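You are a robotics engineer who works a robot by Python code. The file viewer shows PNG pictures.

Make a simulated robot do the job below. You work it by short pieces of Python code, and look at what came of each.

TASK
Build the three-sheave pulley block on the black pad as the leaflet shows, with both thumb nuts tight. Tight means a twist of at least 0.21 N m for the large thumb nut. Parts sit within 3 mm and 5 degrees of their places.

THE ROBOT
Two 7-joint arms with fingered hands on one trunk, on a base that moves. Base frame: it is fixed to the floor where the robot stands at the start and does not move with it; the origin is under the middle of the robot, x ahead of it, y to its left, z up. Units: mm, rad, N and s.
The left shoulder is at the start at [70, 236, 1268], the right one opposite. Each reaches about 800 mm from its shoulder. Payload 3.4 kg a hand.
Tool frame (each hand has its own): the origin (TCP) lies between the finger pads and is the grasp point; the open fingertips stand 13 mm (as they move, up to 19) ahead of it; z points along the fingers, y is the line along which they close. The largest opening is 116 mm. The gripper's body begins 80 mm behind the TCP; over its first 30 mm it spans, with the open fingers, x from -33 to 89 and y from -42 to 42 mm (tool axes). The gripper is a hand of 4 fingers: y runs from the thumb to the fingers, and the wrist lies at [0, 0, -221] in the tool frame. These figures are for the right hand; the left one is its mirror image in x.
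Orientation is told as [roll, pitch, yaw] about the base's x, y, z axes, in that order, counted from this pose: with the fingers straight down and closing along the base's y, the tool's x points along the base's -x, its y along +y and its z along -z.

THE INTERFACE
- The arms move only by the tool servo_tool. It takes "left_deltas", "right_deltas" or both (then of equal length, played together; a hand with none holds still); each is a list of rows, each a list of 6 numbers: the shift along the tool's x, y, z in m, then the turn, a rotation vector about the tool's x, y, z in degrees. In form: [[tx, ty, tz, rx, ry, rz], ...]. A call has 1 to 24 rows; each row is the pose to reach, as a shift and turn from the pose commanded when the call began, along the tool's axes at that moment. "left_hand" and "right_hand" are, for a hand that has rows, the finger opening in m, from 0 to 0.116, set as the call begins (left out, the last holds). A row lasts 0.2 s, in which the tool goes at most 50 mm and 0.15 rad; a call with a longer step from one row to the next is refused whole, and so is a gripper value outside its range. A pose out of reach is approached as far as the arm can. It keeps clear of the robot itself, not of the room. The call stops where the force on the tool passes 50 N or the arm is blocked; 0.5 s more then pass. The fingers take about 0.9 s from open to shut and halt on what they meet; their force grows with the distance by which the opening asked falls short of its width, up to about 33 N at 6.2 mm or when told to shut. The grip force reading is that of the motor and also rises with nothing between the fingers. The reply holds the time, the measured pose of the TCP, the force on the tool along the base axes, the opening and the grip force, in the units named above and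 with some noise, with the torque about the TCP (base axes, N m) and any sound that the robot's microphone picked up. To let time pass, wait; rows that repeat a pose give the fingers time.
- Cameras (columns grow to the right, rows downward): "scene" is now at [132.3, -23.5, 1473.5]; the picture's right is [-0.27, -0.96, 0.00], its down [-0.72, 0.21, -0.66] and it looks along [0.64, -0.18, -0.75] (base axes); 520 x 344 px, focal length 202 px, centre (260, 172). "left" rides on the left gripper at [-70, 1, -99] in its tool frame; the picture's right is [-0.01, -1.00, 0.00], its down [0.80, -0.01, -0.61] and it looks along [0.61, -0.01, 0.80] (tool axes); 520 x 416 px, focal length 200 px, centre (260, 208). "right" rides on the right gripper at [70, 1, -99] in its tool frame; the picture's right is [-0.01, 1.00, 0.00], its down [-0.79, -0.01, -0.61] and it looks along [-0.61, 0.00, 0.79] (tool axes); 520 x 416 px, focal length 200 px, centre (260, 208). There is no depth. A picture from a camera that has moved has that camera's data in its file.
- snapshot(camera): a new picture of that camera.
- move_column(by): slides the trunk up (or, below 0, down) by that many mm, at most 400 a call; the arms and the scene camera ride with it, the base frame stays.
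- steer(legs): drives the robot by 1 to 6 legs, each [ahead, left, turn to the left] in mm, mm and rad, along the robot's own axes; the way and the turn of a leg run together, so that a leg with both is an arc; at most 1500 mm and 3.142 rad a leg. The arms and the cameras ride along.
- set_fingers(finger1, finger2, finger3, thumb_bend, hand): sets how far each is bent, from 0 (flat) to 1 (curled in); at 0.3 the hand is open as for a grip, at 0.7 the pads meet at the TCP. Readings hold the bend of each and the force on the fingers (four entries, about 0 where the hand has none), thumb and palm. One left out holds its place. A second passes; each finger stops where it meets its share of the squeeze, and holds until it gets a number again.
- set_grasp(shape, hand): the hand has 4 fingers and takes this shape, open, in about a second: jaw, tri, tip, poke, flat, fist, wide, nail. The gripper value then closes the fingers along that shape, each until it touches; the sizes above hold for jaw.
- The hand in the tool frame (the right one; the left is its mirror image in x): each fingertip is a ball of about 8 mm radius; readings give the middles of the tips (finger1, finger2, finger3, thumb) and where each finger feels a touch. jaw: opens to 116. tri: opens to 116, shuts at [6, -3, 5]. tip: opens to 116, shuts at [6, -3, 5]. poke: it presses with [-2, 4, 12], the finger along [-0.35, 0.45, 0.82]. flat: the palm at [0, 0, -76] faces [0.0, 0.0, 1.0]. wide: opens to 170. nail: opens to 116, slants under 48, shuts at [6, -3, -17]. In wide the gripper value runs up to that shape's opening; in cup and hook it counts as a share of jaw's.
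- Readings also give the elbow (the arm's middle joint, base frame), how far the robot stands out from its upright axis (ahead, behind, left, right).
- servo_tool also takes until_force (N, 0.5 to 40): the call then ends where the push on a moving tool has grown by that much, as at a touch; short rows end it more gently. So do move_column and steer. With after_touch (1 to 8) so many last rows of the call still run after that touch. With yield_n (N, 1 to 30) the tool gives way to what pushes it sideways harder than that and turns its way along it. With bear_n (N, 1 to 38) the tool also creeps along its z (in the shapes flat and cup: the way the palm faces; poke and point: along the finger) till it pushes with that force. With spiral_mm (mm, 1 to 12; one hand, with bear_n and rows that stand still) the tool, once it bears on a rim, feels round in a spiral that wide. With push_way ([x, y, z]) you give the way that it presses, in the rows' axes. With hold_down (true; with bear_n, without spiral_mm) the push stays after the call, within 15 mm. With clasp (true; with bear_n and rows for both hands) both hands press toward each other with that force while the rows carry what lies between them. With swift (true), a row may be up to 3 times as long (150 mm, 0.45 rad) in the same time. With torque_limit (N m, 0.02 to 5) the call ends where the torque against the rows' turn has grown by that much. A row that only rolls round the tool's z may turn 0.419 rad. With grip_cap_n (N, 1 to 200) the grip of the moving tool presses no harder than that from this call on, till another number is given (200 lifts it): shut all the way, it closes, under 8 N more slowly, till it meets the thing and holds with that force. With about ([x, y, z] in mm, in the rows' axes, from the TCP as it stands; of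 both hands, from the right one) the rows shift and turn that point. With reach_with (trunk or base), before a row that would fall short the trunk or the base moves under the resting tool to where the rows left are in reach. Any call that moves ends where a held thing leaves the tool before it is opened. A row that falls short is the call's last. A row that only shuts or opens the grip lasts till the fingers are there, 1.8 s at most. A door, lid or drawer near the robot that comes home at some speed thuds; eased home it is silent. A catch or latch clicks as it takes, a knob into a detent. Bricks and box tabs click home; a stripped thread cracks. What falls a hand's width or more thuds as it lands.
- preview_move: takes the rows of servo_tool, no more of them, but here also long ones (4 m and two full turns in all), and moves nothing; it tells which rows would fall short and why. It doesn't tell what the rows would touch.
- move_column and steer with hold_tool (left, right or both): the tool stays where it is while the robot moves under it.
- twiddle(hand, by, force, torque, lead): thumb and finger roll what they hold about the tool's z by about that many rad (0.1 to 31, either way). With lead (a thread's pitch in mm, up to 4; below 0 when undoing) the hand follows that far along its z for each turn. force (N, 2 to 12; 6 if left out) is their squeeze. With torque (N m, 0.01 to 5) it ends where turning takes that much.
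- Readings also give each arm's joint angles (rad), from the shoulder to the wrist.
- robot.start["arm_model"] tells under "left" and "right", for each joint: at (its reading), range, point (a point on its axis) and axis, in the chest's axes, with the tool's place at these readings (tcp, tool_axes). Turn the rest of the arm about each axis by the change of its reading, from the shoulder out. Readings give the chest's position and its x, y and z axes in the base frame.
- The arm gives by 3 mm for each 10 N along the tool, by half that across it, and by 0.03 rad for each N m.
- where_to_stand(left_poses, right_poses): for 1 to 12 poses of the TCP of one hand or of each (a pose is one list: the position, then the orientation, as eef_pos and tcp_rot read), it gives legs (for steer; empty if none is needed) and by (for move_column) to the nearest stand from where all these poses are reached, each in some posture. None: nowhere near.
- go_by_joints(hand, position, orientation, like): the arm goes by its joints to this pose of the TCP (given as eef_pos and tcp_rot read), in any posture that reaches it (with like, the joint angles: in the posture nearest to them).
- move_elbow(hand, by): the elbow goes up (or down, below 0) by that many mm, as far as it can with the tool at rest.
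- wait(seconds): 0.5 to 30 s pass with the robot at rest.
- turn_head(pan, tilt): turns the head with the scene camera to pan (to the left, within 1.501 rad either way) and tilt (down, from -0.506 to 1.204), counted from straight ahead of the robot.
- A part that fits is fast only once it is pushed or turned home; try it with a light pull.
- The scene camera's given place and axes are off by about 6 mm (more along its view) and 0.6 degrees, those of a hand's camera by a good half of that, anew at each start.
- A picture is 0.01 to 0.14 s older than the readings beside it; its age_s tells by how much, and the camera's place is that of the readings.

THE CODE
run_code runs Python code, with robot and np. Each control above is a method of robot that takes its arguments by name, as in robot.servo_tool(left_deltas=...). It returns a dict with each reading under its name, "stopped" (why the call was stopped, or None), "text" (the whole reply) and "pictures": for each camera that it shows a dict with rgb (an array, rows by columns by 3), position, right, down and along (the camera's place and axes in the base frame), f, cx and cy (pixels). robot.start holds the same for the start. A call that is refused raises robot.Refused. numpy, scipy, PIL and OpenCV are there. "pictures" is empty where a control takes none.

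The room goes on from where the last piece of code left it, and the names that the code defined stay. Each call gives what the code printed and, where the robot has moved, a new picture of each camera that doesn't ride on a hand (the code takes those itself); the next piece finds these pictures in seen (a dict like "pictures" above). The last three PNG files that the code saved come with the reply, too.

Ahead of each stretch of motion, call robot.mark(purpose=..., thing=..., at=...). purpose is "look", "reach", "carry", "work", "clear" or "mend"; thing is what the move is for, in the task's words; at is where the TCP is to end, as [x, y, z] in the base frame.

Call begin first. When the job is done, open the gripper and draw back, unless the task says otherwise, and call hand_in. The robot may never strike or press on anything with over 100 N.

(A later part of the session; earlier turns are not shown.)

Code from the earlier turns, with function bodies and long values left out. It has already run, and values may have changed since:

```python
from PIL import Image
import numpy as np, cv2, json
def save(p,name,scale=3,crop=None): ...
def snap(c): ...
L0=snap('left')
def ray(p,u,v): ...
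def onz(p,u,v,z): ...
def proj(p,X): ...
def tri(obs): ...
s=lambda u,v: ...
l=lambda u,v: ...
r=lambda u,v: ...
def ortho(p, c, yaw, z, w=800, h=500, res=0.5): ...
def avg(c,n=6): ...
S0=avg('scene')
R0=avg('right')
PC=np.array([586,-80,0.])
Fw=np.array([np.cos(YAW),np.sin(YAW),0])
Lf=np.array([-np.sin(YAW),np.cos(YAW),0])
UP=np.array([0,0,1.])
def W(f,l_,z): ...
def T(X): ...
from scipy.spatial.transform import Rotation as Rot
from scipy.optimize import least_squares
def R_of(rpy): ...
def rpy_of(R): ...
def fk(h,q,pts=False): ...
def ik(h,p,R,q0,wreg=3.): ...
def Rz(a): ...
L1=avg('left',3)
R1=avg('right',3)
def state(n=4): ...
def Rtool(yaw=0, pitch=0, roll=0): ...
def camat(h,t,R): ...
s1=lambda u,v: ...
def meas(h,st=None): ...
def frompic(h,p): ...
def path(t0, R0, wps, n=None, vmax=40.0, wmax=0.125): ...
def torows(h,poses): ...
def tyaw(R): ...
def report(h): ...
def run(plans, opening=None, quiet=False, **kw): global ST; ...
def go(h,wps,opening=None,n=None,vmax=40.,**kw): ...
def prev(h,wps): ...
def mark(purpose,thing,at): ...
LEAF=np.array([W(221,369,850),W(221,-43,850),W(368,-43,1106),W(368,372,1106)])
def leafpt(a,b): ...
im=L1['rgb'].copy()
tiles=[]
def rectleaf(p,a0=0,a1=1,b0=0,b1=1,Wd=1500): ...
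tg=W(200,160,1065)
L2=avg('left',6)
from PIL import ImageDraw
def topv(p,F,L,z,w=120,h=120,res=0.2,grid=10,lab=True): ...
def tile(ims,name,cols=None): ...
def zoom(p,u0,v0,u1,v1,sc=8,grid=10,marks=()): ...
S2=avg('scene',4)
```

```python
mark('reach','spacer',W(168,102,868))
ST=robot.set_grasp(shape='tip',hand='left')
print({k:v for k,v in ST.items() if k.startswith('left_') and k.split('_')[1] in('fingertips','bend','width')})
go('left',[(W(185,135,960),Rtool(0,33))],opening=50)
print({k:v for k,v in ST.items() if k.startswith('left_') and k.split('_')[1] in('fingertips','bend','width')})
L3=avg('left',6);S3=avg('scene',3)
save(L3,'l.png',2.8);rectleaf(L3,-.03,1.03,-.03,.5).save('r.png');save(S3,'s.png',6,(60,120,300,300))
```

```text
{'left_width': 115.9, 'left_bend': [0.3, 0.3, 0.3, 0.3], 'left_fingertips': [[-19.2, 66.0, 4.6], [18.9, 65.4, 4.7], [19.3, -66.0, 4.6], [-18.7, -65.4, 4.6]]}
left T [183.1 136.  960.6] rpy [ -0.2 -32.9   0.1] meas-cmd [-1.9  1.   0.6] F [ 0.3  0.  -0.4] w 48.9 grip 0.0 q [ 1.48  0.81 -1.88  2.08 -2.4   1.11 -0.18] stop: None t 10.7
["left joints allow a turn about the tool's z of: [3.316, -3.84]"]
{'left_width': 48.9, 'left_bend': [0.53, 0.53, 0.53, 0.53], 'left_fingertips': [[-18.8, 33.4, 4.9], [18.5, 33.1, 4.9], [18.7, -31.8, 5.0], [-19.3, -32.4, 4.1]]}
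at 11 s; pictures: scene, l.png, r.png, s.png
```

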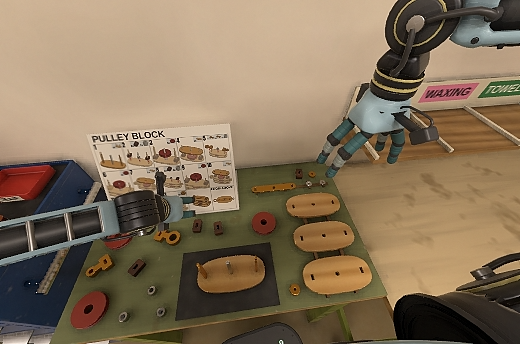

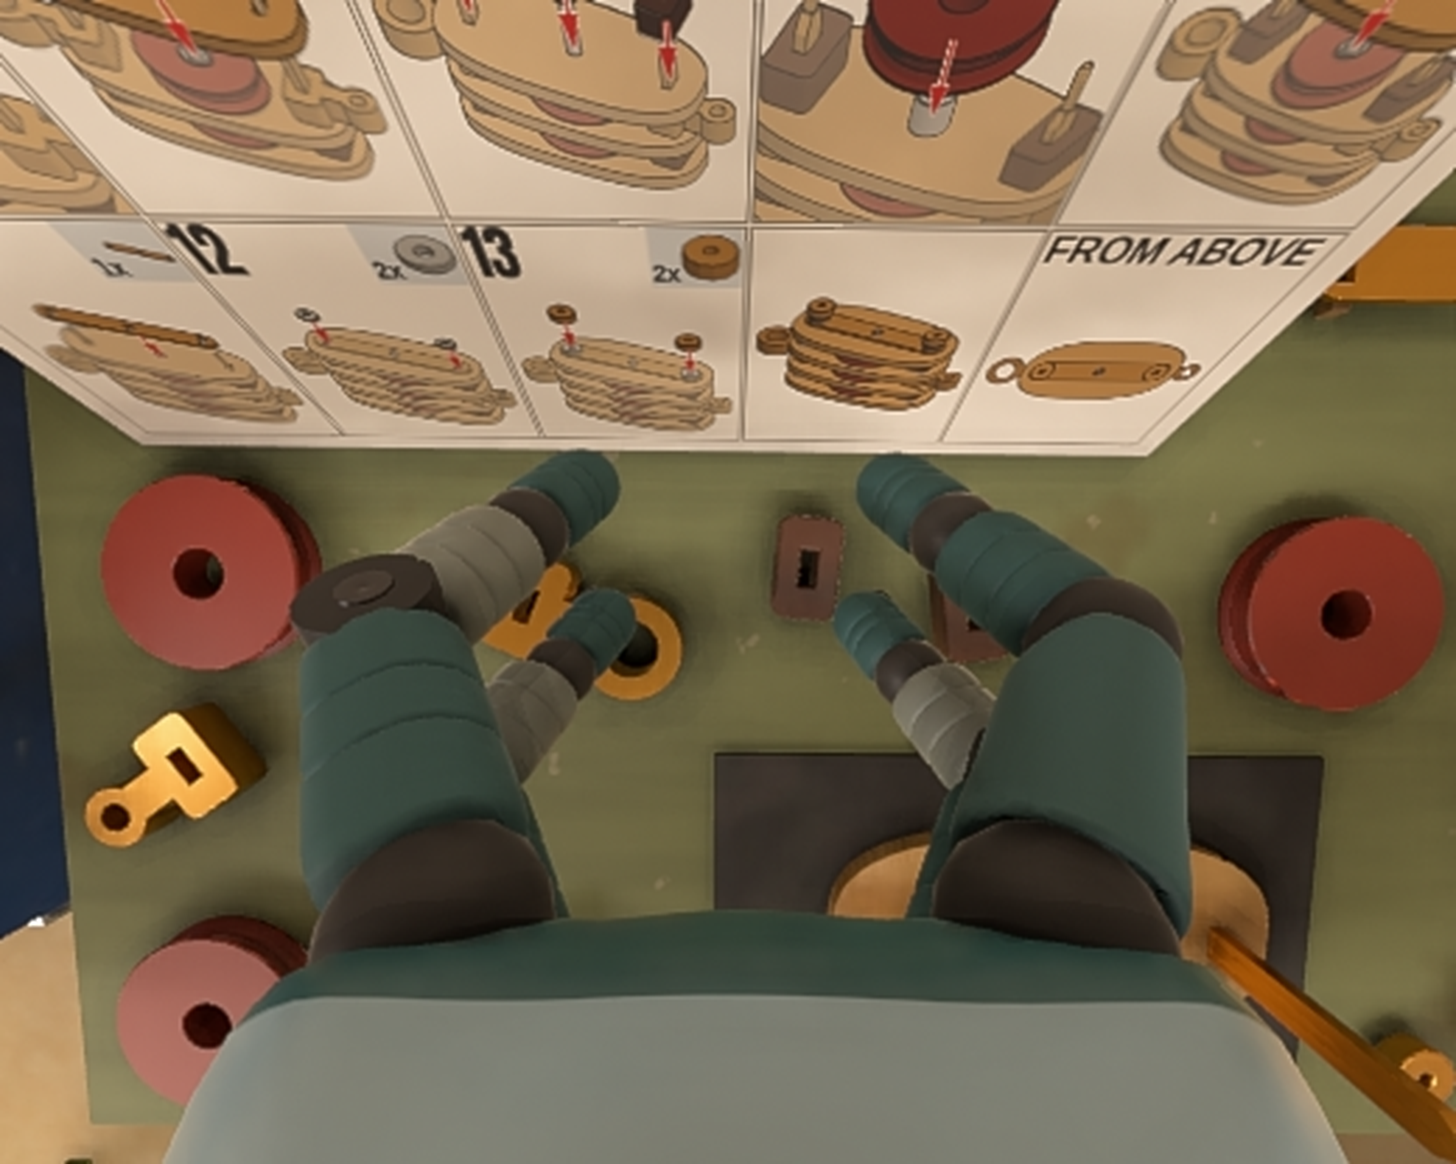

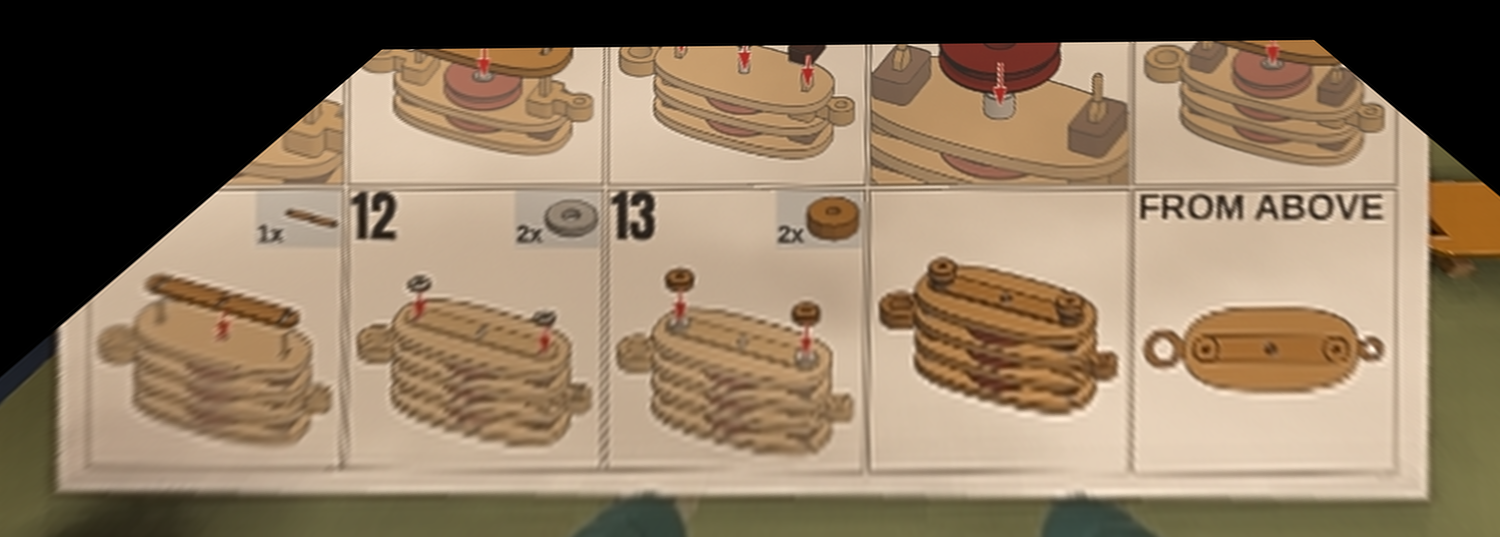

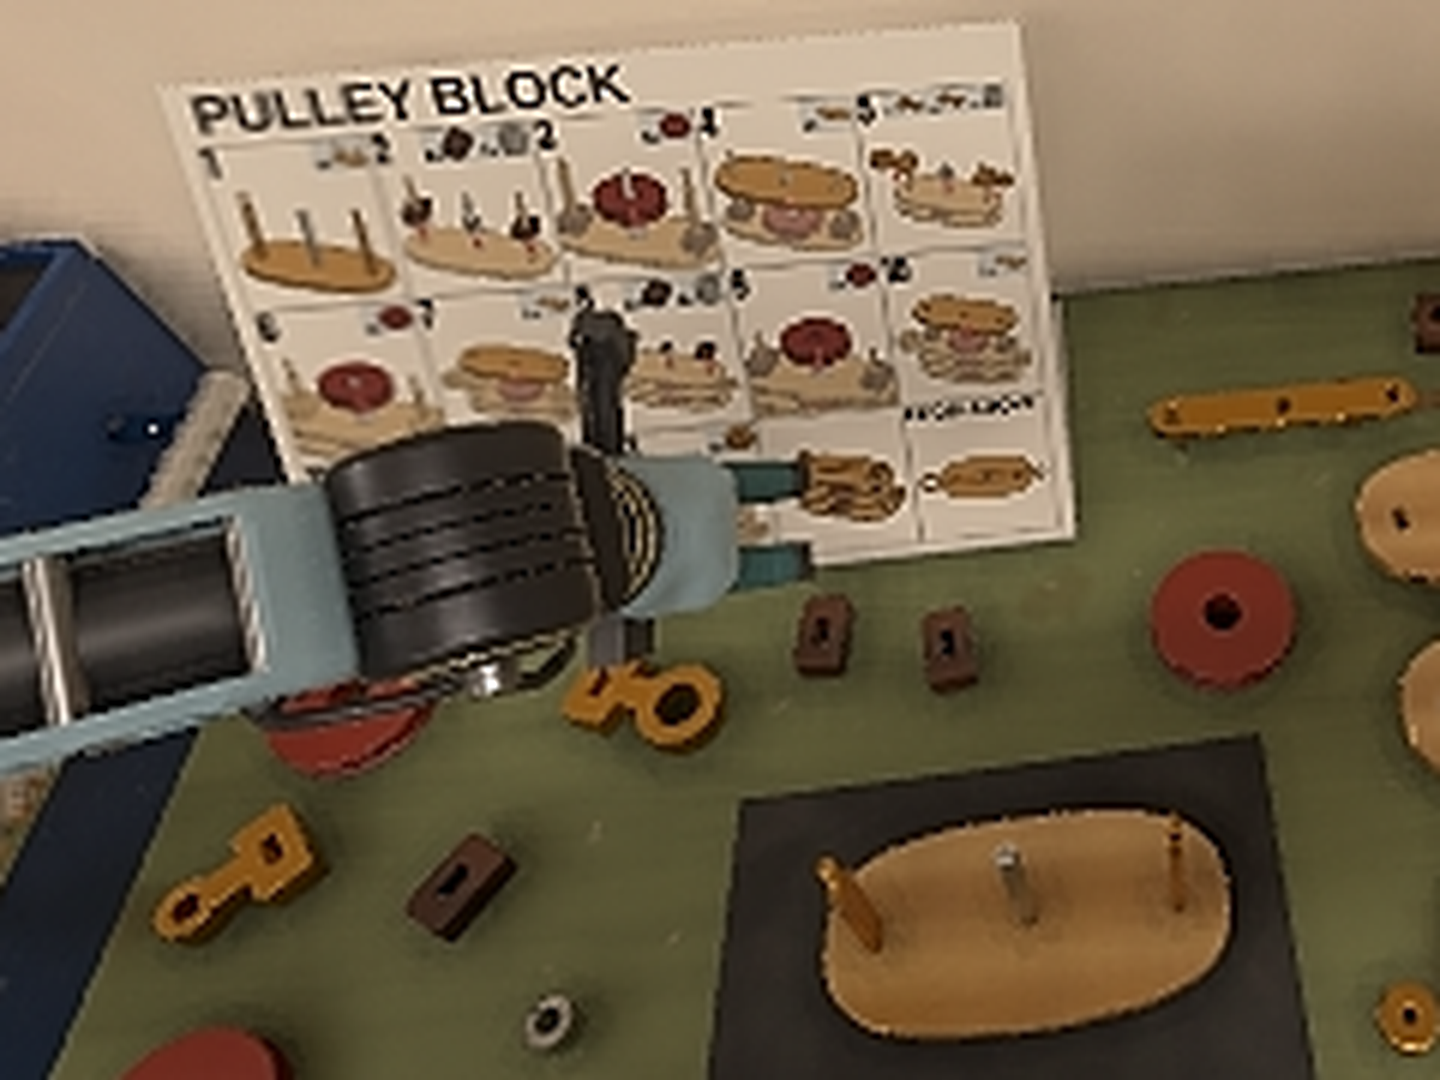

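```python
from scipy.ndimage import map_coordinates, gaussian_filter
from scipy.optimize import minimize
def prep(p):
    if 'f32' not in p: p['f32']=np.stack([gaussian_filter(p['rgb'][...,c].astype(np.float32),0.5) for c in range(3)])
    return p['f32']
def samp(p,uv):
    I=prep(p);return np.stack([map_coordinates(I[c],[uv[...,1]-.5,uv[...,0]-.5],order=1,mode='nearest') for c in range(3)],-1)
def escore(p,X,Tn,cap=60,d=0.7,mask=None):
    uv=proj(p,X);t=proj(p,X+0.1*Tn)-uv;t/=np.linalg.norm(t,axis=1,keepdims=True)+1e-9
    n=np.stack([t[:,1],-t[:,0]],1)
    g=np.linalg.norm(samp(p,uv+d*n)-samp(p,uv-d*n),axis=1)
    return np.mean(np.sqrt(np.minimum(g,cap*4)*cap))
def circ(r,n=48,c=(0,0),a0=0,a1=360):
    a=np.radians(np.linspace(a0,a1,n,endpoint=(a1-a0)<360));return np.stack([c[0]+r*np.cos(a),c[1]+r*np.sin(a)],1),np.stack([-np.sin(a),np.cos(a)],1)
def rrect(a,b,r=0,c=(0,0),ds=1.):
    # half sizes a (first axis), b (second)
    P=[];D=[]
    for s_ in(1,-1):
        for y in np.linspace(-(b-r)+.3,b-r-.3,max(2,int(2*(b-r)/ds))): P.append((s_*a,y));D.append((0,s_))
        for x in np.linspace(-(a-r)+.3,a-r-.3,max(2,int(2*(a-r)/ds))): P.append((x,s_*b));D.append((-s_,0))
    P=np.array(P,float);D=np.array(D,float)
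    if r>0:
        for k,(sx,sy) in enumerate([(1,1),(-1,1),(-1,-1),(1,-1)]):
            q,d=circ(r,max(3,int(1.5*r/ds)),(sx*(a-r),sy*(b-r)),90*k+10,90*k+80);P=np.r_[P,q];D=np.r_[D,d]
    return P+c,D
def cat(*ms): return np.concatenate([m[0] for m in ms]),np.concatenate([m[1] for m in ms])
def place(m,F,L,yaw,z):
    c,s_=np.cos(np.radians(yaw)),np.sin(np.radians(yaw));A=np.array([[c,-s_],[s_,c]])
    q=m[0]@A.T+[F,L];d=m[1]@A.T
    return PC+q[:,:1]*Fw+q[:,1:]*Lf+z*UP,d[:,:1]*Fw+d[:,1:]*Lf
def fitm(p,mf,F,L,z,yaw=None,par=(),rng=5,yr=0,step=1.):
    # mf(*par)-> model ; coarse search then refine pose and par
    m=mf(*par);best=(-1,)
    for dy in (np.arange(-yr,yr+.1,3) if yaw is not None and yr else [0]):
        for a in np.arange(-rng,rng+.1,step):
            for b in np.arange(-rng,rng+.1,step):
                sc=escore(p,*place(m,F+a,L+b,(yaw or 0)+dy,z),d=1.0)
                if sc>best[0]: best=(sc,F+a,L+b,(yaw or 0)+dy)
    x0=np.r_[best[1:],par]
    def f(x): return -escore(p,*place(mf(*x[3:]),x[0],x[1],x[2] if yaw is not None else 0,z))+(0 if yaw is not None else x[2]**2)
    sx=np.vstack([x0,x0+np.diag([.5,.5,1.5]+[.4]*len(par))])
    r=minimize(f,x0,method='Nelder-Mead',options=dict(initial_simplex=sx,xatol=.02,fatol=.005,maxiter=600))
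    return r.x,-r.fun
def showfit(p,m,F,L,yaw,z,w=60,res=0.2):
    im=topv(p,F,L,z,w,w,res,grid=0);d=ImageDraw.Draw(im)
    for X in place(m,F,L,yaw,z)[0]:
        q=T(X);x=im.width/2-(q[1]-L)/res;y=im.height/2-(q[0]-F)/res;d.point([x,y],fill=(0,255,255));d.point([x+1,y],fill=(0,255,255))
    return im
tile([topv(L3,175,103,868,60,60,.125,5),topv(L3,70,368,868,80,80,1/6,5),topv(L3,160,350,868,90,90,.1875,5),topv(L3,158,-118,868,90,90,.1875,5),zoom(L3,170,150,350,260,2.66),zoom(L2,120,150,410,250,1.65)],'l.png',3)
```

```text
at 11 s; pictures: l.png
```

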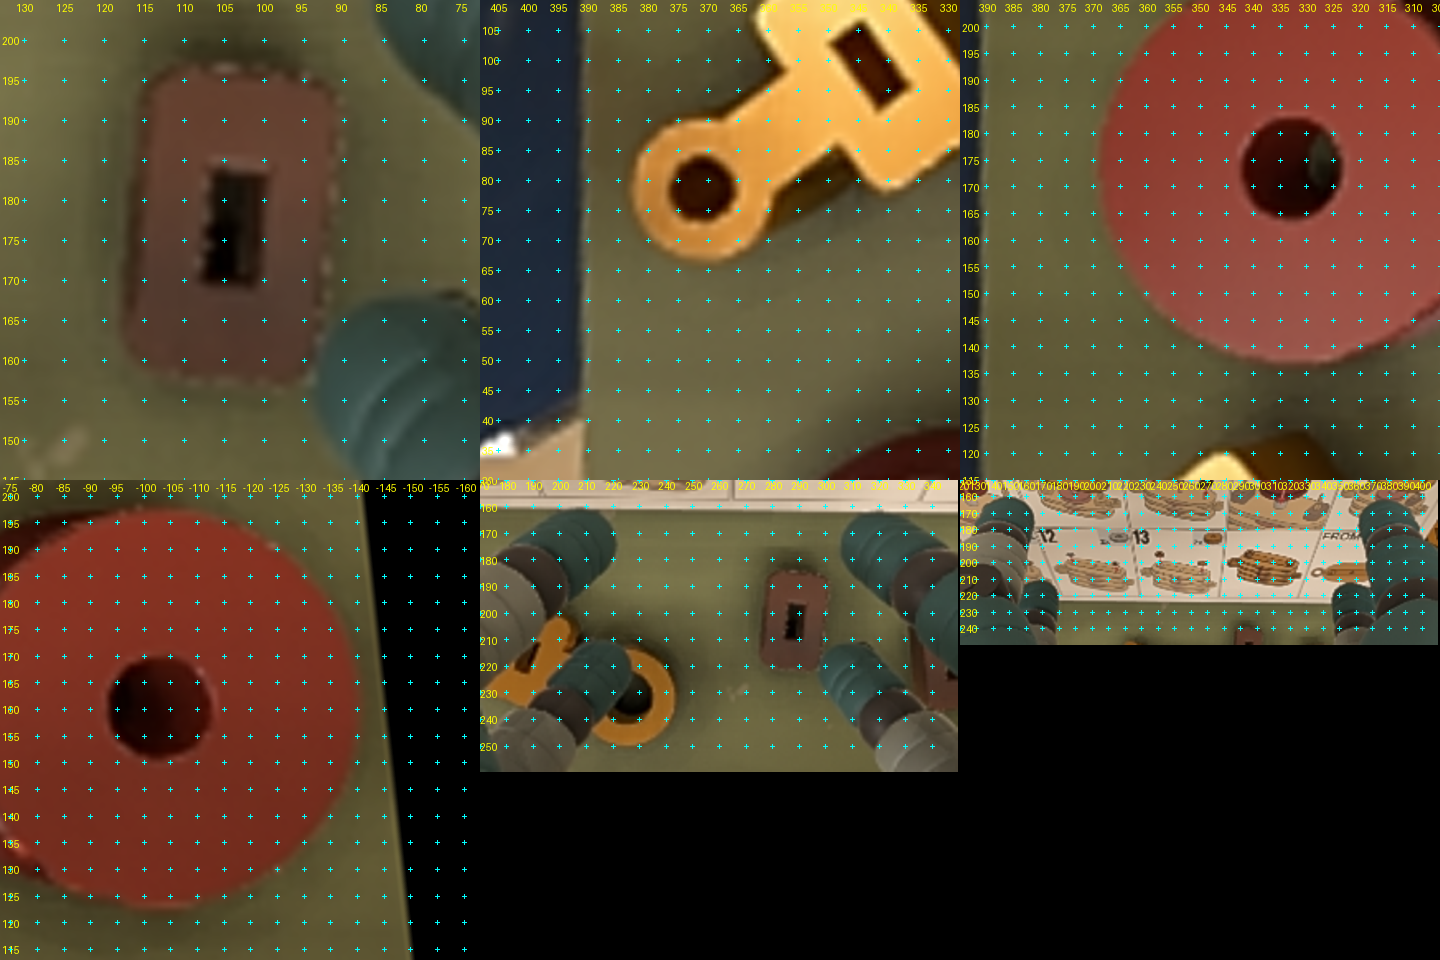

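```python
tile([topv(L1,100,0,862,860,420,0.6,20),topv(S2,100,0,862,860,420,0.6,20)],'l.png',1)
tile([topv(L3,100,0,862,860,420,0.6,20),topv(R1,160,0,862,860,500,0.6,20)],'r.png',1)
```

```text
at 11 s; pictures: l.png, r.png
```

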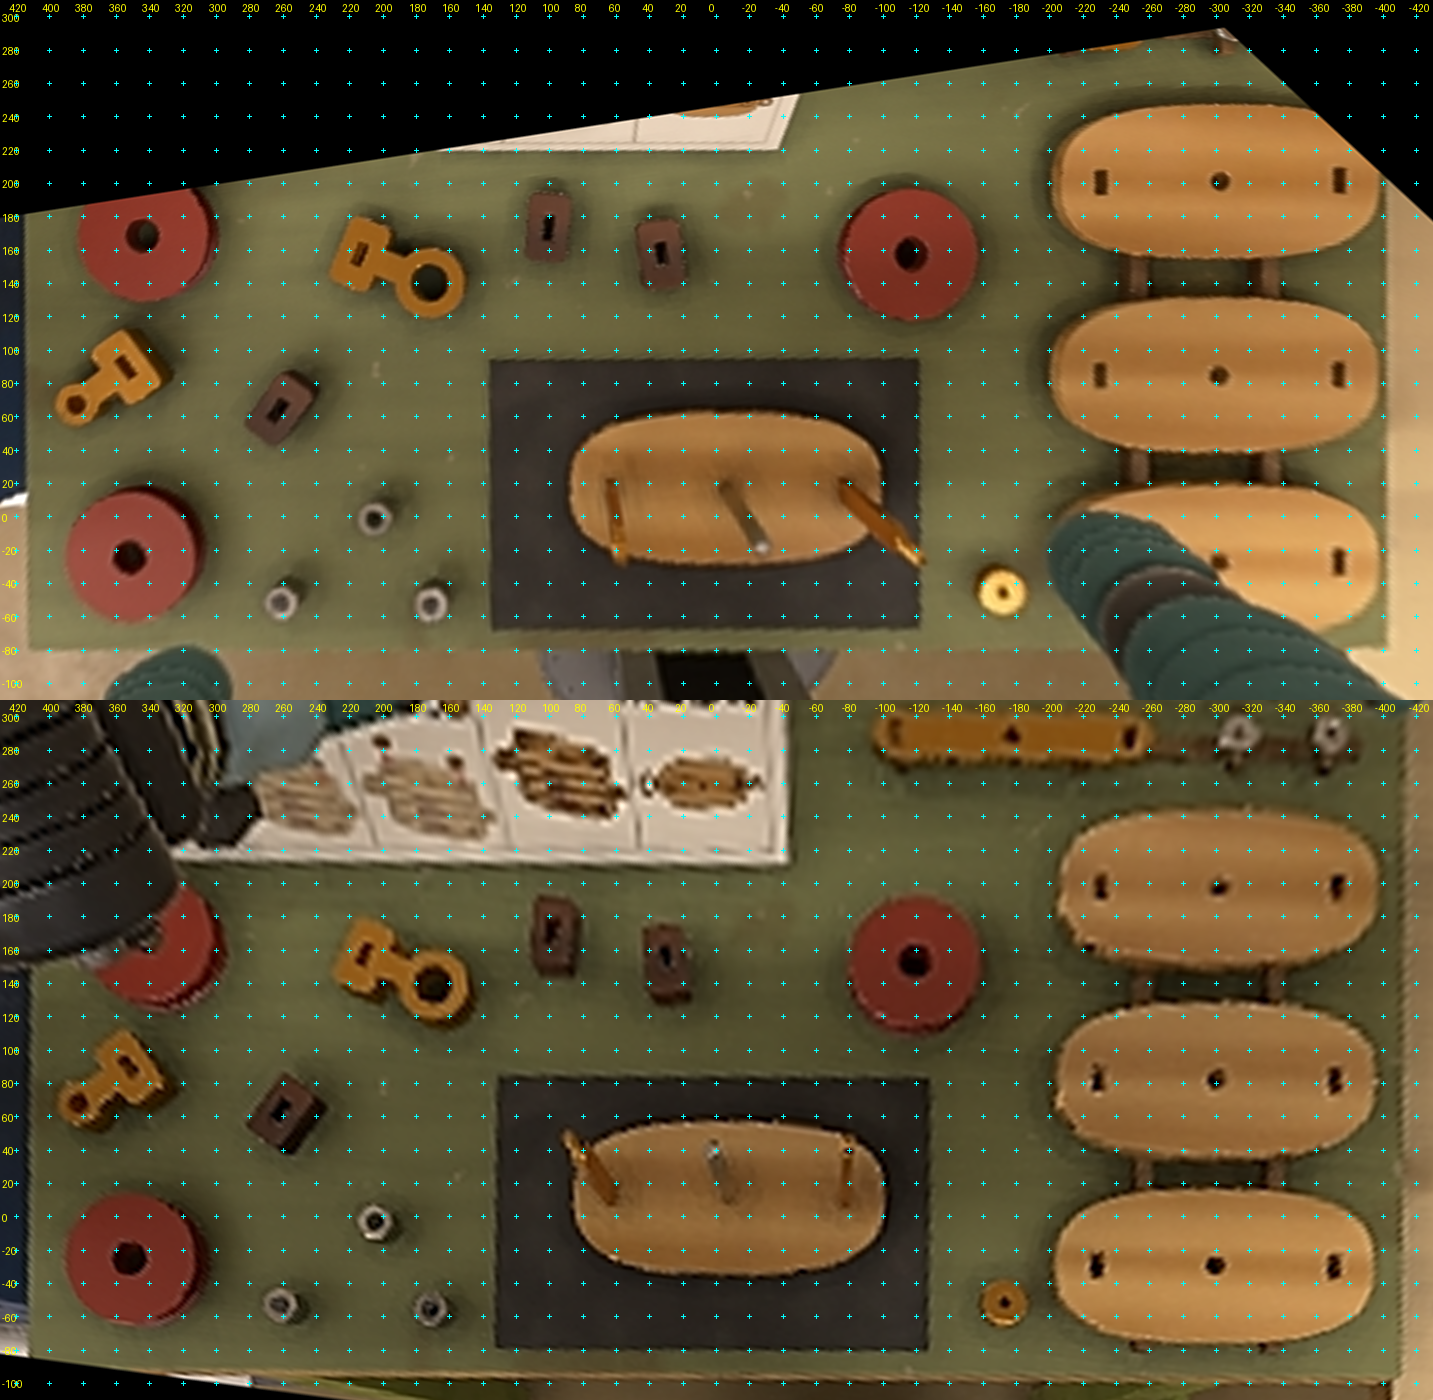

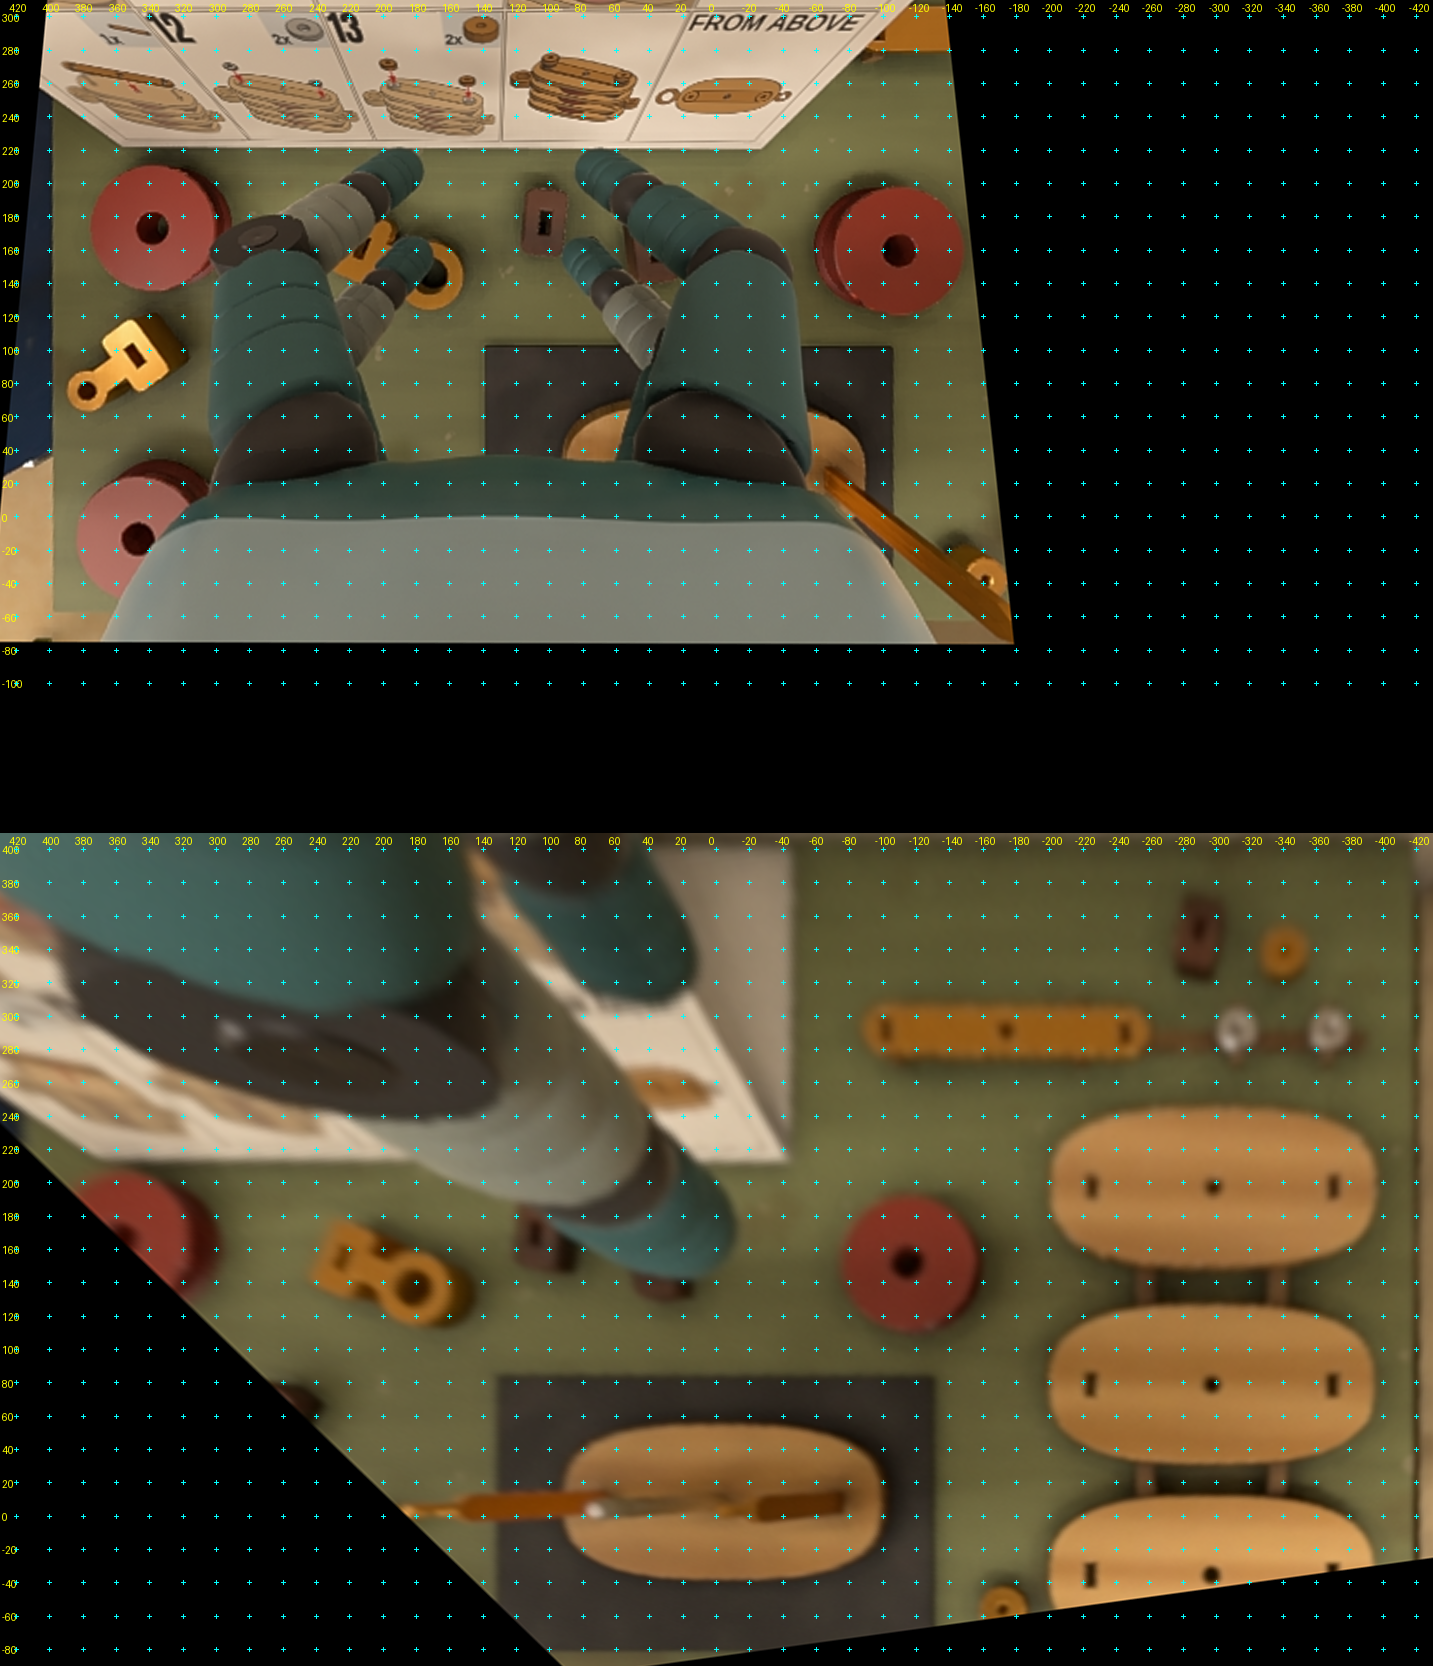

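```python
Mcirc=lambda r:circ(r,40)
Mslot=lambda a,b:rrect(a,b,0,ds=.7)
def Mcorner(sf,sl):
    t=np.linspace(2,25,20);z=0*t
    return lambda:(np.r_[np.stack([-sf*t,z],1),np.stack([z,-sl*t],1)],np.r_[np.tile([1.,0],(20,1)),np.tile([0,1.],(20,1))])
LM={'shA':(Mcirc,None,(9.5,)),'shB':(Mcirc,None,(9.5,)),'shC':(Mcirc,None,(9.5,)),'ring':(Mcirc,None,(11,)),'ring2':(Mcirc,None,(5.5,)),
'S1':(Mslot,-4,(7.5,3.3)),'S2':(Mslot,6,(7.5,3.3)),'S3':(Mslot,-35,(7.5,3.3)),'S4':(Mslot,-5,(7.5,3.3)),'E1':(Mslot,-22,(7.5,3.3)),'E2':(Mslot,33,(7.5,3.3)),
'b1':(Mcirc,None,(5,)),'b2':(Mcirc,None,(5,)),'b3':(Mcirc,None,(5,)),'nut1':(Mcirc,None,(2.5,)),'c1':(Mcirc,None,(5,)),'c2':(Mcirc,None,(5,)),'c3':(Mcirc,None,(5,)),'strap':(Mcirc,None,(4.5,)),
'pBL':(Mcorner(1,1),0,()),'pBR':(Mcorner(1,-1),0,()),'pFL':(Mcorner(-1,1),0,()),'pFR':(Mcorner(-1,-1),0,())}
G={'L1':dict(shA=(-24,352),shB=(169,344),shC=(157,-117),ring=(141,171),ring2=(67,384),S1=(173,100),S2=(158,33),S3=(65,262),E1=(158,214),E2=(89,354),b1=(-2,205),b2=(-52,261),b3=(-53,171),nut1=(-46,-172),c3=(201,-302),c2=(84,-302),pBL=(94,135),pBR=(95,-122),pFR=(-68,-124),pFL=(-68,135)),
'S2':dict(shA=(-25,352),shC=(153,-119),ring=(139,170),ring2=(68,382),S1=(172,97),S2=(156,30),S3=(64,261),E1=(157,211),E2=(90,353),b1=(-3,205),b2=(-53,261),b3=(-55,172),nut1=(-51,-173),c3=(198,-302),c2=(82,-300),c1=(-30,-299),strap=(289,-177),pBL=(84,131),pBR=(82,-127),pFR=(-80,-128),pFL=(-78,132)),
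'L3':dict(shA=(-13,347),shB=(173,338),shC=(159,-110),ring2=(76,378),S1=(176,103),E2=(97,349),pBL=(102,139),pBR=(101,-106)),
'R1':dict(shC=(152,-114),c3=(197,-298),c2=(79,-297),c1=(-35,-297),strap=(291,-174),nut1=(-56,-172),S4=(352,-289),pBL=(85,132),pBR=(84,-131))}
VIEWS=dict(L0=('left',L0),L1=('left',L1),L2=('left',L2),L3=('left',L3),S0=('scene',S0),S2=('scene',S2),R0=('right',R0),R1=('right',R1))
OBS={}
def obsfit(v,k,F,L,z,rng=3):
    p=VIEWS[v][1];mf,yaw,par=LM[k]
    x,sc=fitm(p,mf,F,L,z,yaw,par,rng=rng)
    OBS[v,k]=proj(p,W(x[0],x[1],z));return x,sc
for v in G:
    for k,(F,L) in G[v].items():
        x,sc=obsfit(v,k,F,L,862);print(v,k,x.round(1),round(sc))
```

```text
L1 shA [-24.6 352.2  -0.    9.7] 76
L1 shB [168.5 344.4  -0.   10. ] 66
L1 shC [ 157.5 -117.     0.     9.8] 62
L1 ring [140.1 172.1   0.   11.2] 75
L1 ring2 [ 67.  384.2   0.    5.7] 75
L1 S1 [173.2 100.7  -7.9   7.4   2.7] 61
L1 S2 [158.3  33.    8.9   6.4   3.2] 61
L1 S3 [ 63.7 263.1 -34.6   7.    3.5] 59
L1 E1 [157.3 214.  -23.2   7.    3.3] 66
L1 E2 [ 89.4 354.3  35.8   7.1   3.1] 76
L1 b1 [ -1.7 205.5  -0.    4.8] 80
L1 b2 [-52.  261.3   0.    4.8] 69
L1 b3 [-53.  171.5  -0.    4.6] 77
L1 nut1 [ -46.  -172.1    0.     3.1] 92
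L1 c3 [ 201.1 -302.3   -0.     5.4] 79
L1 c2 [  84.5 -301.7   -0.     5.1] 77
L1 pBL [ 94.4 136.4  -0.1] 54
L1 pBR [  95.2 -122.     0.3] 52
L1 pFR [ -67.6 -122.4    0. ] 61
L1 pFL [-68.3 135.5   0.8] 55
S2 shA [-25.3 352.1  -0.   10. ] 70
S2 shC [ 153.3 -118.9   -0.     9.5] 67
S2 ring [139.1 169.9   0.   11.1] 82
S2 ring2 [ 67.9 382.5   0.    5.6] 68
S2 S1 [172.   98.8  -0.9   6.    3.4] 53
S2 S2 [156.9  30.2  12.3   4.9   2.4] 55
S2 S3 [ 64.  261.3 -31.7   6.3   3.3] 57
S2 E1 [157.4 211.3 -21.6   6.7   3.1] 70
S2 E2 [ 90.4 352.9  41.9   6.3   3.3] 67
S2 b1 [ -3.2 205.1   0.1   5.1] 89
S2 b2 [-52.9 261.6   0.    5.1] 69
S2 b3 [-55.6 171.9   0.    5.1] 68
S2 nut1 [ -51.7 -173.     0.     2.9] 73
S2 c3 [ 196.5 -301.5    0.     4.3] 79
S2 c2 [  82.  -299.6   -0.     5.3] 82
S2 c1 [ -29.4 -299.2    0.     5.3] 96
S2 strap [ 287.7 -177.4    0.     3.9] 70
S2 pBL [ 85.  131.5  -1.6] 59
S2 pBR [  83.4 -128.2    0.2] 56
S2 pFR [ -81.  -127.5   -0.1] 61
S2 pFL [-79.3 133.4  -1.1] 54
L3 shA [-13.5 347.2   0.    9.7] 86
L3 shB [172.9 338.3  -0.    9.7] 73
L3 shC [ 159.5 -109.6   -0.     9.8] 61
L3 ring2 [ 75.4 377.6  -0.    5.6] 91
L3 S1 [176.1 102.7  -4.7   7.2   3.5] 58
L3 E2 [ 96.6 348.8  35.6   7.1   3.4] 103
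L3 pBL [103.  139.1   0.2] 56
L3 pBR [ 102.6 -106.3   -0.3] 53
R1 shC [ 151.7 -114.5   -0.     8.7] 51
R1 c3 [ 197.1 -298.2    0.     4.1] 63
R1 c2 [  78.6 -297.3   -0.     4.2] 66
R1 c1 [ -35.5 -297.     0.     4.7] 74
R1 strap [ 291.1 -173.9    0.     4.1] 49
R1 nut1 [ -56.2 -171.9    0.     2.6] 54
R1 S4 [ 352.1 -289.5   -3.7    5.6    3.4] 32
R1 pBL [ 85.1 132.1   0. ] 41
R1 pBR [  84.4 -131.7   -0.3] 40
at 11 s; pictures: none, as the robot has not moved
```

```python
def toolcam(h,rgb):
    c=camat(h,np.zeros(3),np.eye(3));c['rgb']=rgb;return c
def sil(c,X,r,dirv,half=85,n=30):
    v=X-c['position'];d=np.linalg.norm(v);v/=d
    e1=dirv-v*(dirv@v);e1/=np.linalg.norm(e1);e2=np.cross(v,e1)
    a=np.radians(np.linspace(-half,half,n));rr=r*np.sqrt(1-(r/d)**2)
    return X-v*r*r/d+rr*(np.cos(a)[:,None]*e1+np.sin(a)[:,None]*e2),-np.sin(a)[:,None]*e1+np.cos(a)[:,None]*e2,e1,e2
TIPO=[]
def fittips(h,rgb,tips,dirs,draw=None):
    c=toolcam(h,rgb);out=[];marks=[]
    for X,dv in zip(tips,dirs):
        X=np.array(X,float);_,_,e1,e2=sil(c,X,8,dv)
        f=lambda x:-escore(c,*sil(c,X+x[0]*e1+x[1]*e2,x[2],dv)[:2])
        best=min((f([a,b,r_]),a,b,r_) for a in np.arange(-5,5.1,1) for b in np.arange(-5,5.1,1) for r_ in(7.5,8.5))
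        x0=np.array(best[1:]);r_=minimize(f,x0,method='Nelder-Mead',options=dict(initial_simplex=np.vstack([x0,x0+.4*np.eye(3)]),xatol=.02,fatol=.01))
        Y=X+r_.x[0]*e1+r_.x[1]*e2;out.append((X,proj(c,Y),r_.x[2]));marks+= [sil(c,Y,r_.x[2],dv)[0],X]
        print(X,(proj(c,Y)-proj(c,X)).round(2),r_.x[2].round(2),round(-r_.fun))
    return out,zoom(c,110,150,410,250,5,0,marks)
def tipset(w): y=w/2+8;return [(-19,y,4.8),(19,y,4.8),(19,-y,4.8),(-19,-y,4.8)]
def dirset(a): return [np.array([0,-s_*np.sin(a),np.cos(a)]) for s_ in(1,1,-1,-1)]
o1,i1=fittips('left',L1['rgb'],tipset(115.6),dirset(0.2))
o2,i2=fittips('left',L3['rgb'],tipset(49.2),dirset(0.7))
o3,i3=fittips('right',R1['rgb'],tipset(115.6),dirset(0.2))
tile([i1,i2,i3],'l.png',1)
```

```text
[-19.   65.8   4.8] [6.21 6.35] 7.68 63
[19.  65.8  4.8] [4.57 2.99] 7.68 66
[ 19.  -65.8   4.8] [1.12 3.69] 7.81 58
[-19.  -65.8   4.8] [0.88 7.82] 8.18 49
[-19.   32.6   4.8] [4.46 5.99] 7.67 67
[19.  32.6  4.8] [1.78 3.47] 8.82 44
[ 19.  -32.6   4.8] [2.77 3.56] 8.53 34
[-19.  -32.6   4.8] [1.   6.36] 7.55 61
[-19.   65.8   4.8] [10.38  0.1 ] 8.25 62
[19.  65.8  4.8] [16.16 -3.06] 9.15 45
[ 19.  -65.8   4.8] [-11.09  -4.34] 8.52 59
[-19.  -65.8   4.8] [-7.56  0.44] 8.6 46
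at 11 s; pictures: l.png
```

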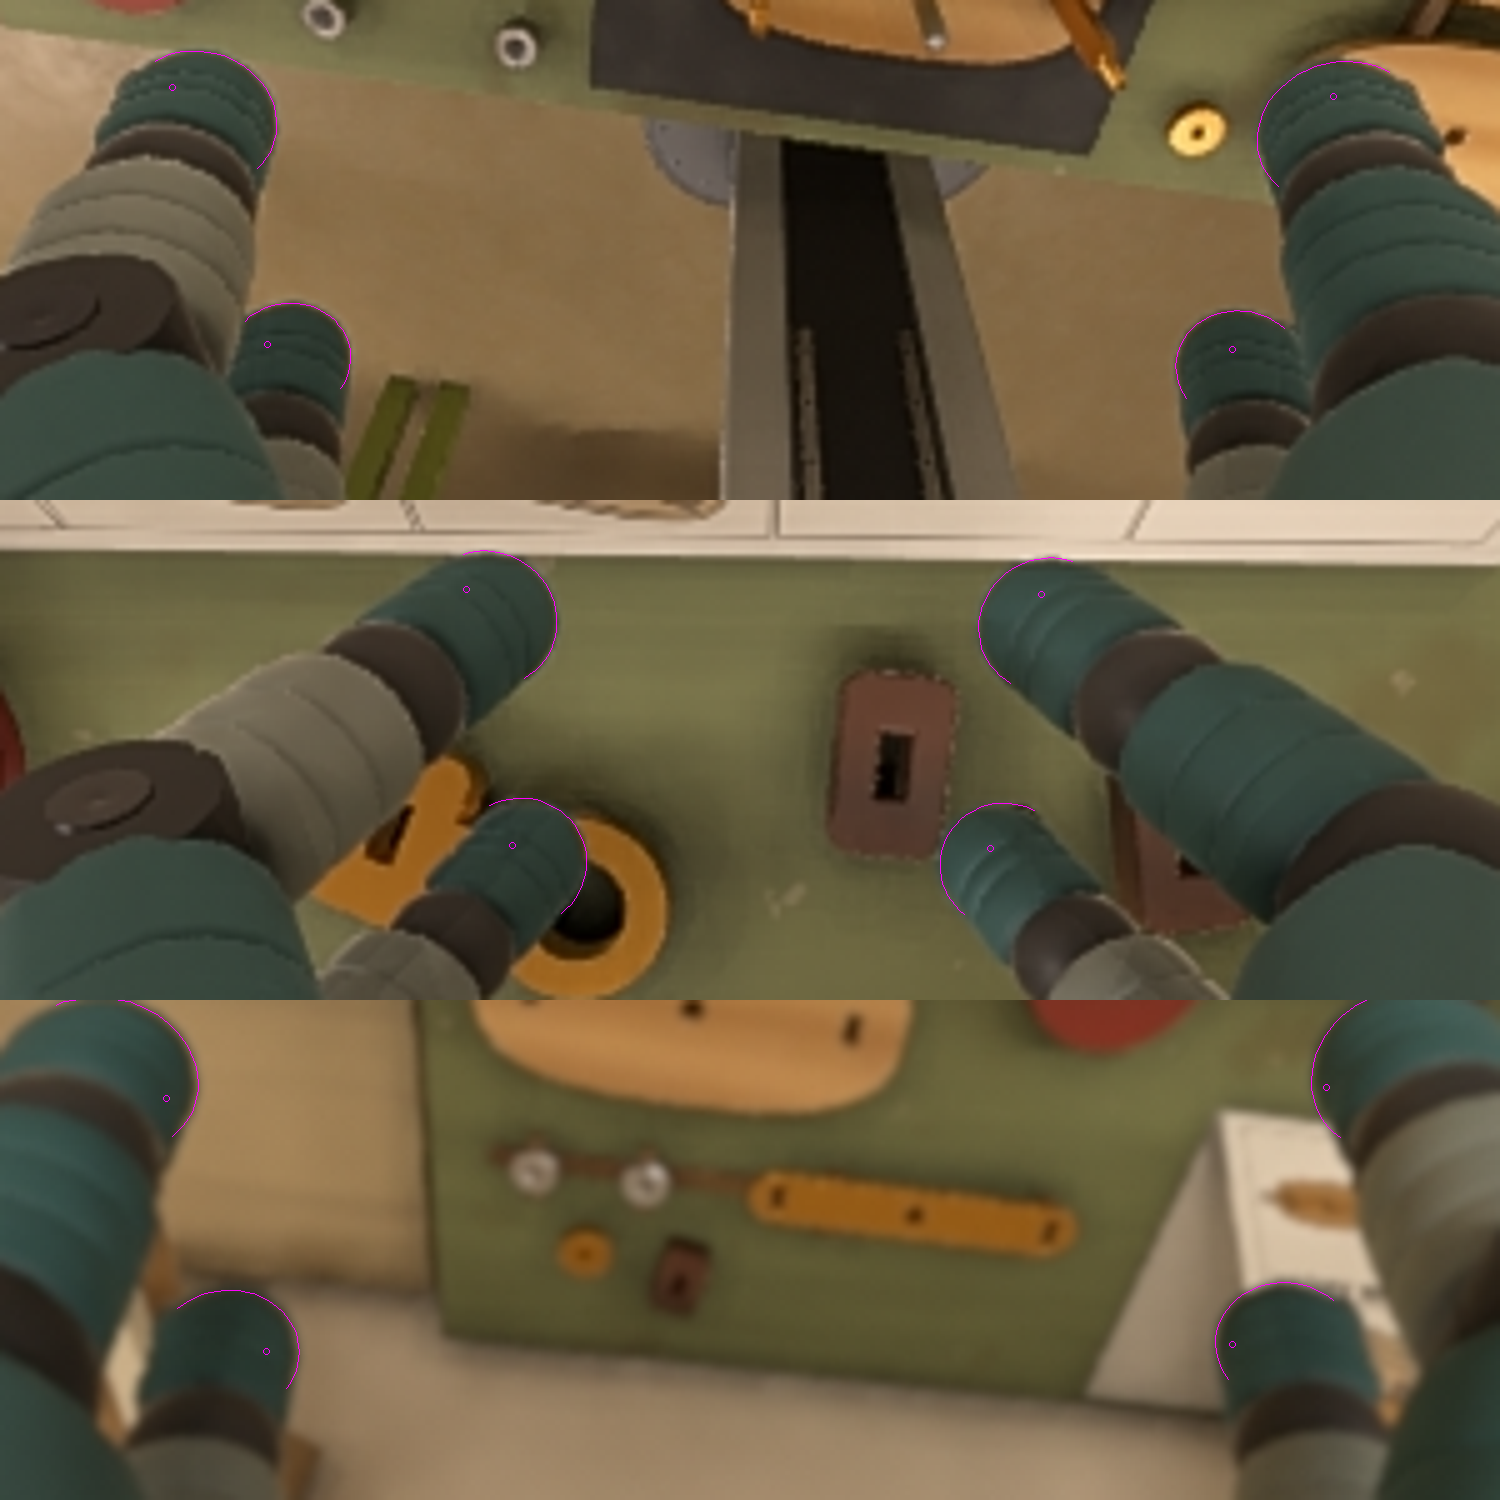

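```python
def adj(p,e):
    # e: shift along the camera's (right,down,along) and turn about them (deg)
    A=np.array([p['right'],p['down'],p['along']],float).T
    B=A@Rot.from_rotvec(np.radians(e[3:6])).as_matrix()
    q=dict(p);q.update(position=p['position']+A@e[:3],right=B[:,0],down=B[:,1],along=B[:,2]);return q
ZG=dict(shA='sh',shB='sh',shC='sh',ring='sp',ring2='sp',S1='sp',S2='sp',S3='sp',S4='sp',E1='sp',E2='sp',b1='bu',b2='bu',b3='bu',c1='ch',c2='ch',c3='ch',pBL='pad',pBR='pad',pFL='pad',pFR='pad')
TIPO=[('left',X,uv) for X,uv,_ in o1+o2]+[('right',X,uv) for X,uv,_ in o3]
XL={}
def BA(show=True):
    global ME,VE,XL
    keys=sorted({k for v,k in OBS});views=sorted({v for v,k in OBS});cams=['left','right','scene']
    zs=sorted({ZG.get(k,k) for k in keys})
    x0=np.zeros(18+6*len(views)+2*len(keys)+len(zs));o=18+6*len(views);oz=o+2*len(keys)
    for i,k in enumerate(keys):
        if k in XL: X=XL[k]
        else:
            ob=[(VIEWS[v][1],*OBS[v,kk]) for v,kk in OBS if kk==k]
            X=T(tri(ob)[0]) if len(ob)>1 else T(onz(*ob[0],860))
        x0[o+2*i:o+2*i+2]=X[:2];x0[oz+zs.index(ZG.get(k,k))]=X[2]
    def un(x):
        me={c:x[6*i:6*i+6] for i,c in enumerate(cams)};ve={v:x[18+6*i:24+6*i] for i,v in enumerate(views)}
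        xl={k:np.r_[x[o+2*i:o+2*i+2],x[oz+zs.index(ZG.get(k,k))]] for i,k in enumerate(keys)};return me,ve,xl
    def f(x,det=False):
        me,ve,xl=un(x);r=[];D=[]
        P={v:adj(VIEWS[v][1],me[VIEWS[v][0]]+ve[v]) for v in views}
        for (v,k),uv in OBS.items():
            e=proj(P[v],W(*xl[k]))-uv;r.append(e/0.25);D.append((v,k,e))
        tc={h:adj(toolcam(h,None),me[h]) for h in('left','right')}
        for h,X,uv in TIPO:
            e=proj(tc[h],X)-uv;r.append(e/1.0);D.append((h,X,e))
        for c in cams: r.append(me[c]/(np.array([6,6,10,.6,.6,.6])*(1 if c=='scene' else .6)))
        for v in views: r.append(ve[v]/np.array([1,1,1,.1,.1,.1]))
        r.append((x[oz:]-x0[oz:])/100)
        return D if det else np.concatenate(r)
    r=least_squares(f,x0,loss='soft_l1',f_scale=2.,x_scale='jac');ME,VE,XL=un(r.x)
    if show:
        print({k:v.round(2).tolist() for k,v in ME.items()});print({k:v.round(1).tolist() for k,v in VE.items()});print({k:v.round(1).tolist() for k,v in XL.items()})
        print('big',[(a,str(b),e.round(1).tolist()) for a,b,e in f(r.x,True) if np.abs(e).max()>.7])
def cal(v): return adj(VIEWS[v][1],ME[VIEWS[v][0]]+VE.get(v,0))
BA()
```

```text
{'left': [-0.66, -2.97, -2.87, -0.03, -0.46, -0.01], 'right': [-0.98, -0.38, 11.64, -0.18, -0.06, -0.09], 'scene': [1.1, -0.06, -1.71, 0.22, -0.44, -0.1]}
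{'L1': [0.3, -0.6, -0.3, 0.0, 0.0, 0.1], 'L3': [-0.5, 1.2, -0.2, -0.0, -0.0, -0.0], 'R1': [-0.3, 0.2, 0.3, -0.0, -0.0, 0.0], 'S2': [0.0, -0.0, -0.0, 0.0, -0.0, -0.0]}
{'E1': [162.1, 219.7, 855.5], 'E2': [93.6, 363.3, 855.5], 'S1': [177.4, 104.5, 855.5], 'S2': [162.1, 35.8, 855.5], 'S3': [67.1, 270.1, 855.5], 'S4': [359.3, -290.4, 855.5], 'b1': [-0.5, 212.6, 853.6], 'b2': [-51.6, 269.9, 853.6], 'b3': [-53.5, 178.3, 853.6], 'c1': [-25.7, -297.9, 859.7], 'c2': [86.4, -298.1, 859.7], 'c3': [203.0, -299.2, 859.7], 'nut1': [-47.5, -172.7, 851.8], 'pBL': [95.3, 142.9, 840.2], 'pBR': [95.1, -127.9, 840.2], 'pFL': [-75.8, 143.2, 840.2], 'pFR': [-75.8, -127.6, 840.2], 'ring': [144.2, 177.3, 855.5], 'ring2': [71.0, 393.9, 855.5], 'shA': [-23.6, 363.0, 854.1], 'shB': [174.0, 353.4, 854.1], 'shC': [160.1, -116.2, 854.1], 'strap': [299.3, -174.9, 853.5]}
big [('left', '[19.  65.8  4.8]', [0.3, 0.9]), ('left', '[-19.  -65.8   4.8]', [-0.5, -2.0]), ('left', '[19.  32.6  4.8]', [1.8, 0.4]), ('left', '[ 19.  -32.6   4.8]', [-1.1, 0.4]), ('right', '[-19.   65.8   4.8]', [0.4, 1.0]), ('right', '[19.  65.8  4.8]', [-0.5, -1.3])]
at 11 s; pictures: none, as the robot has not moved
```

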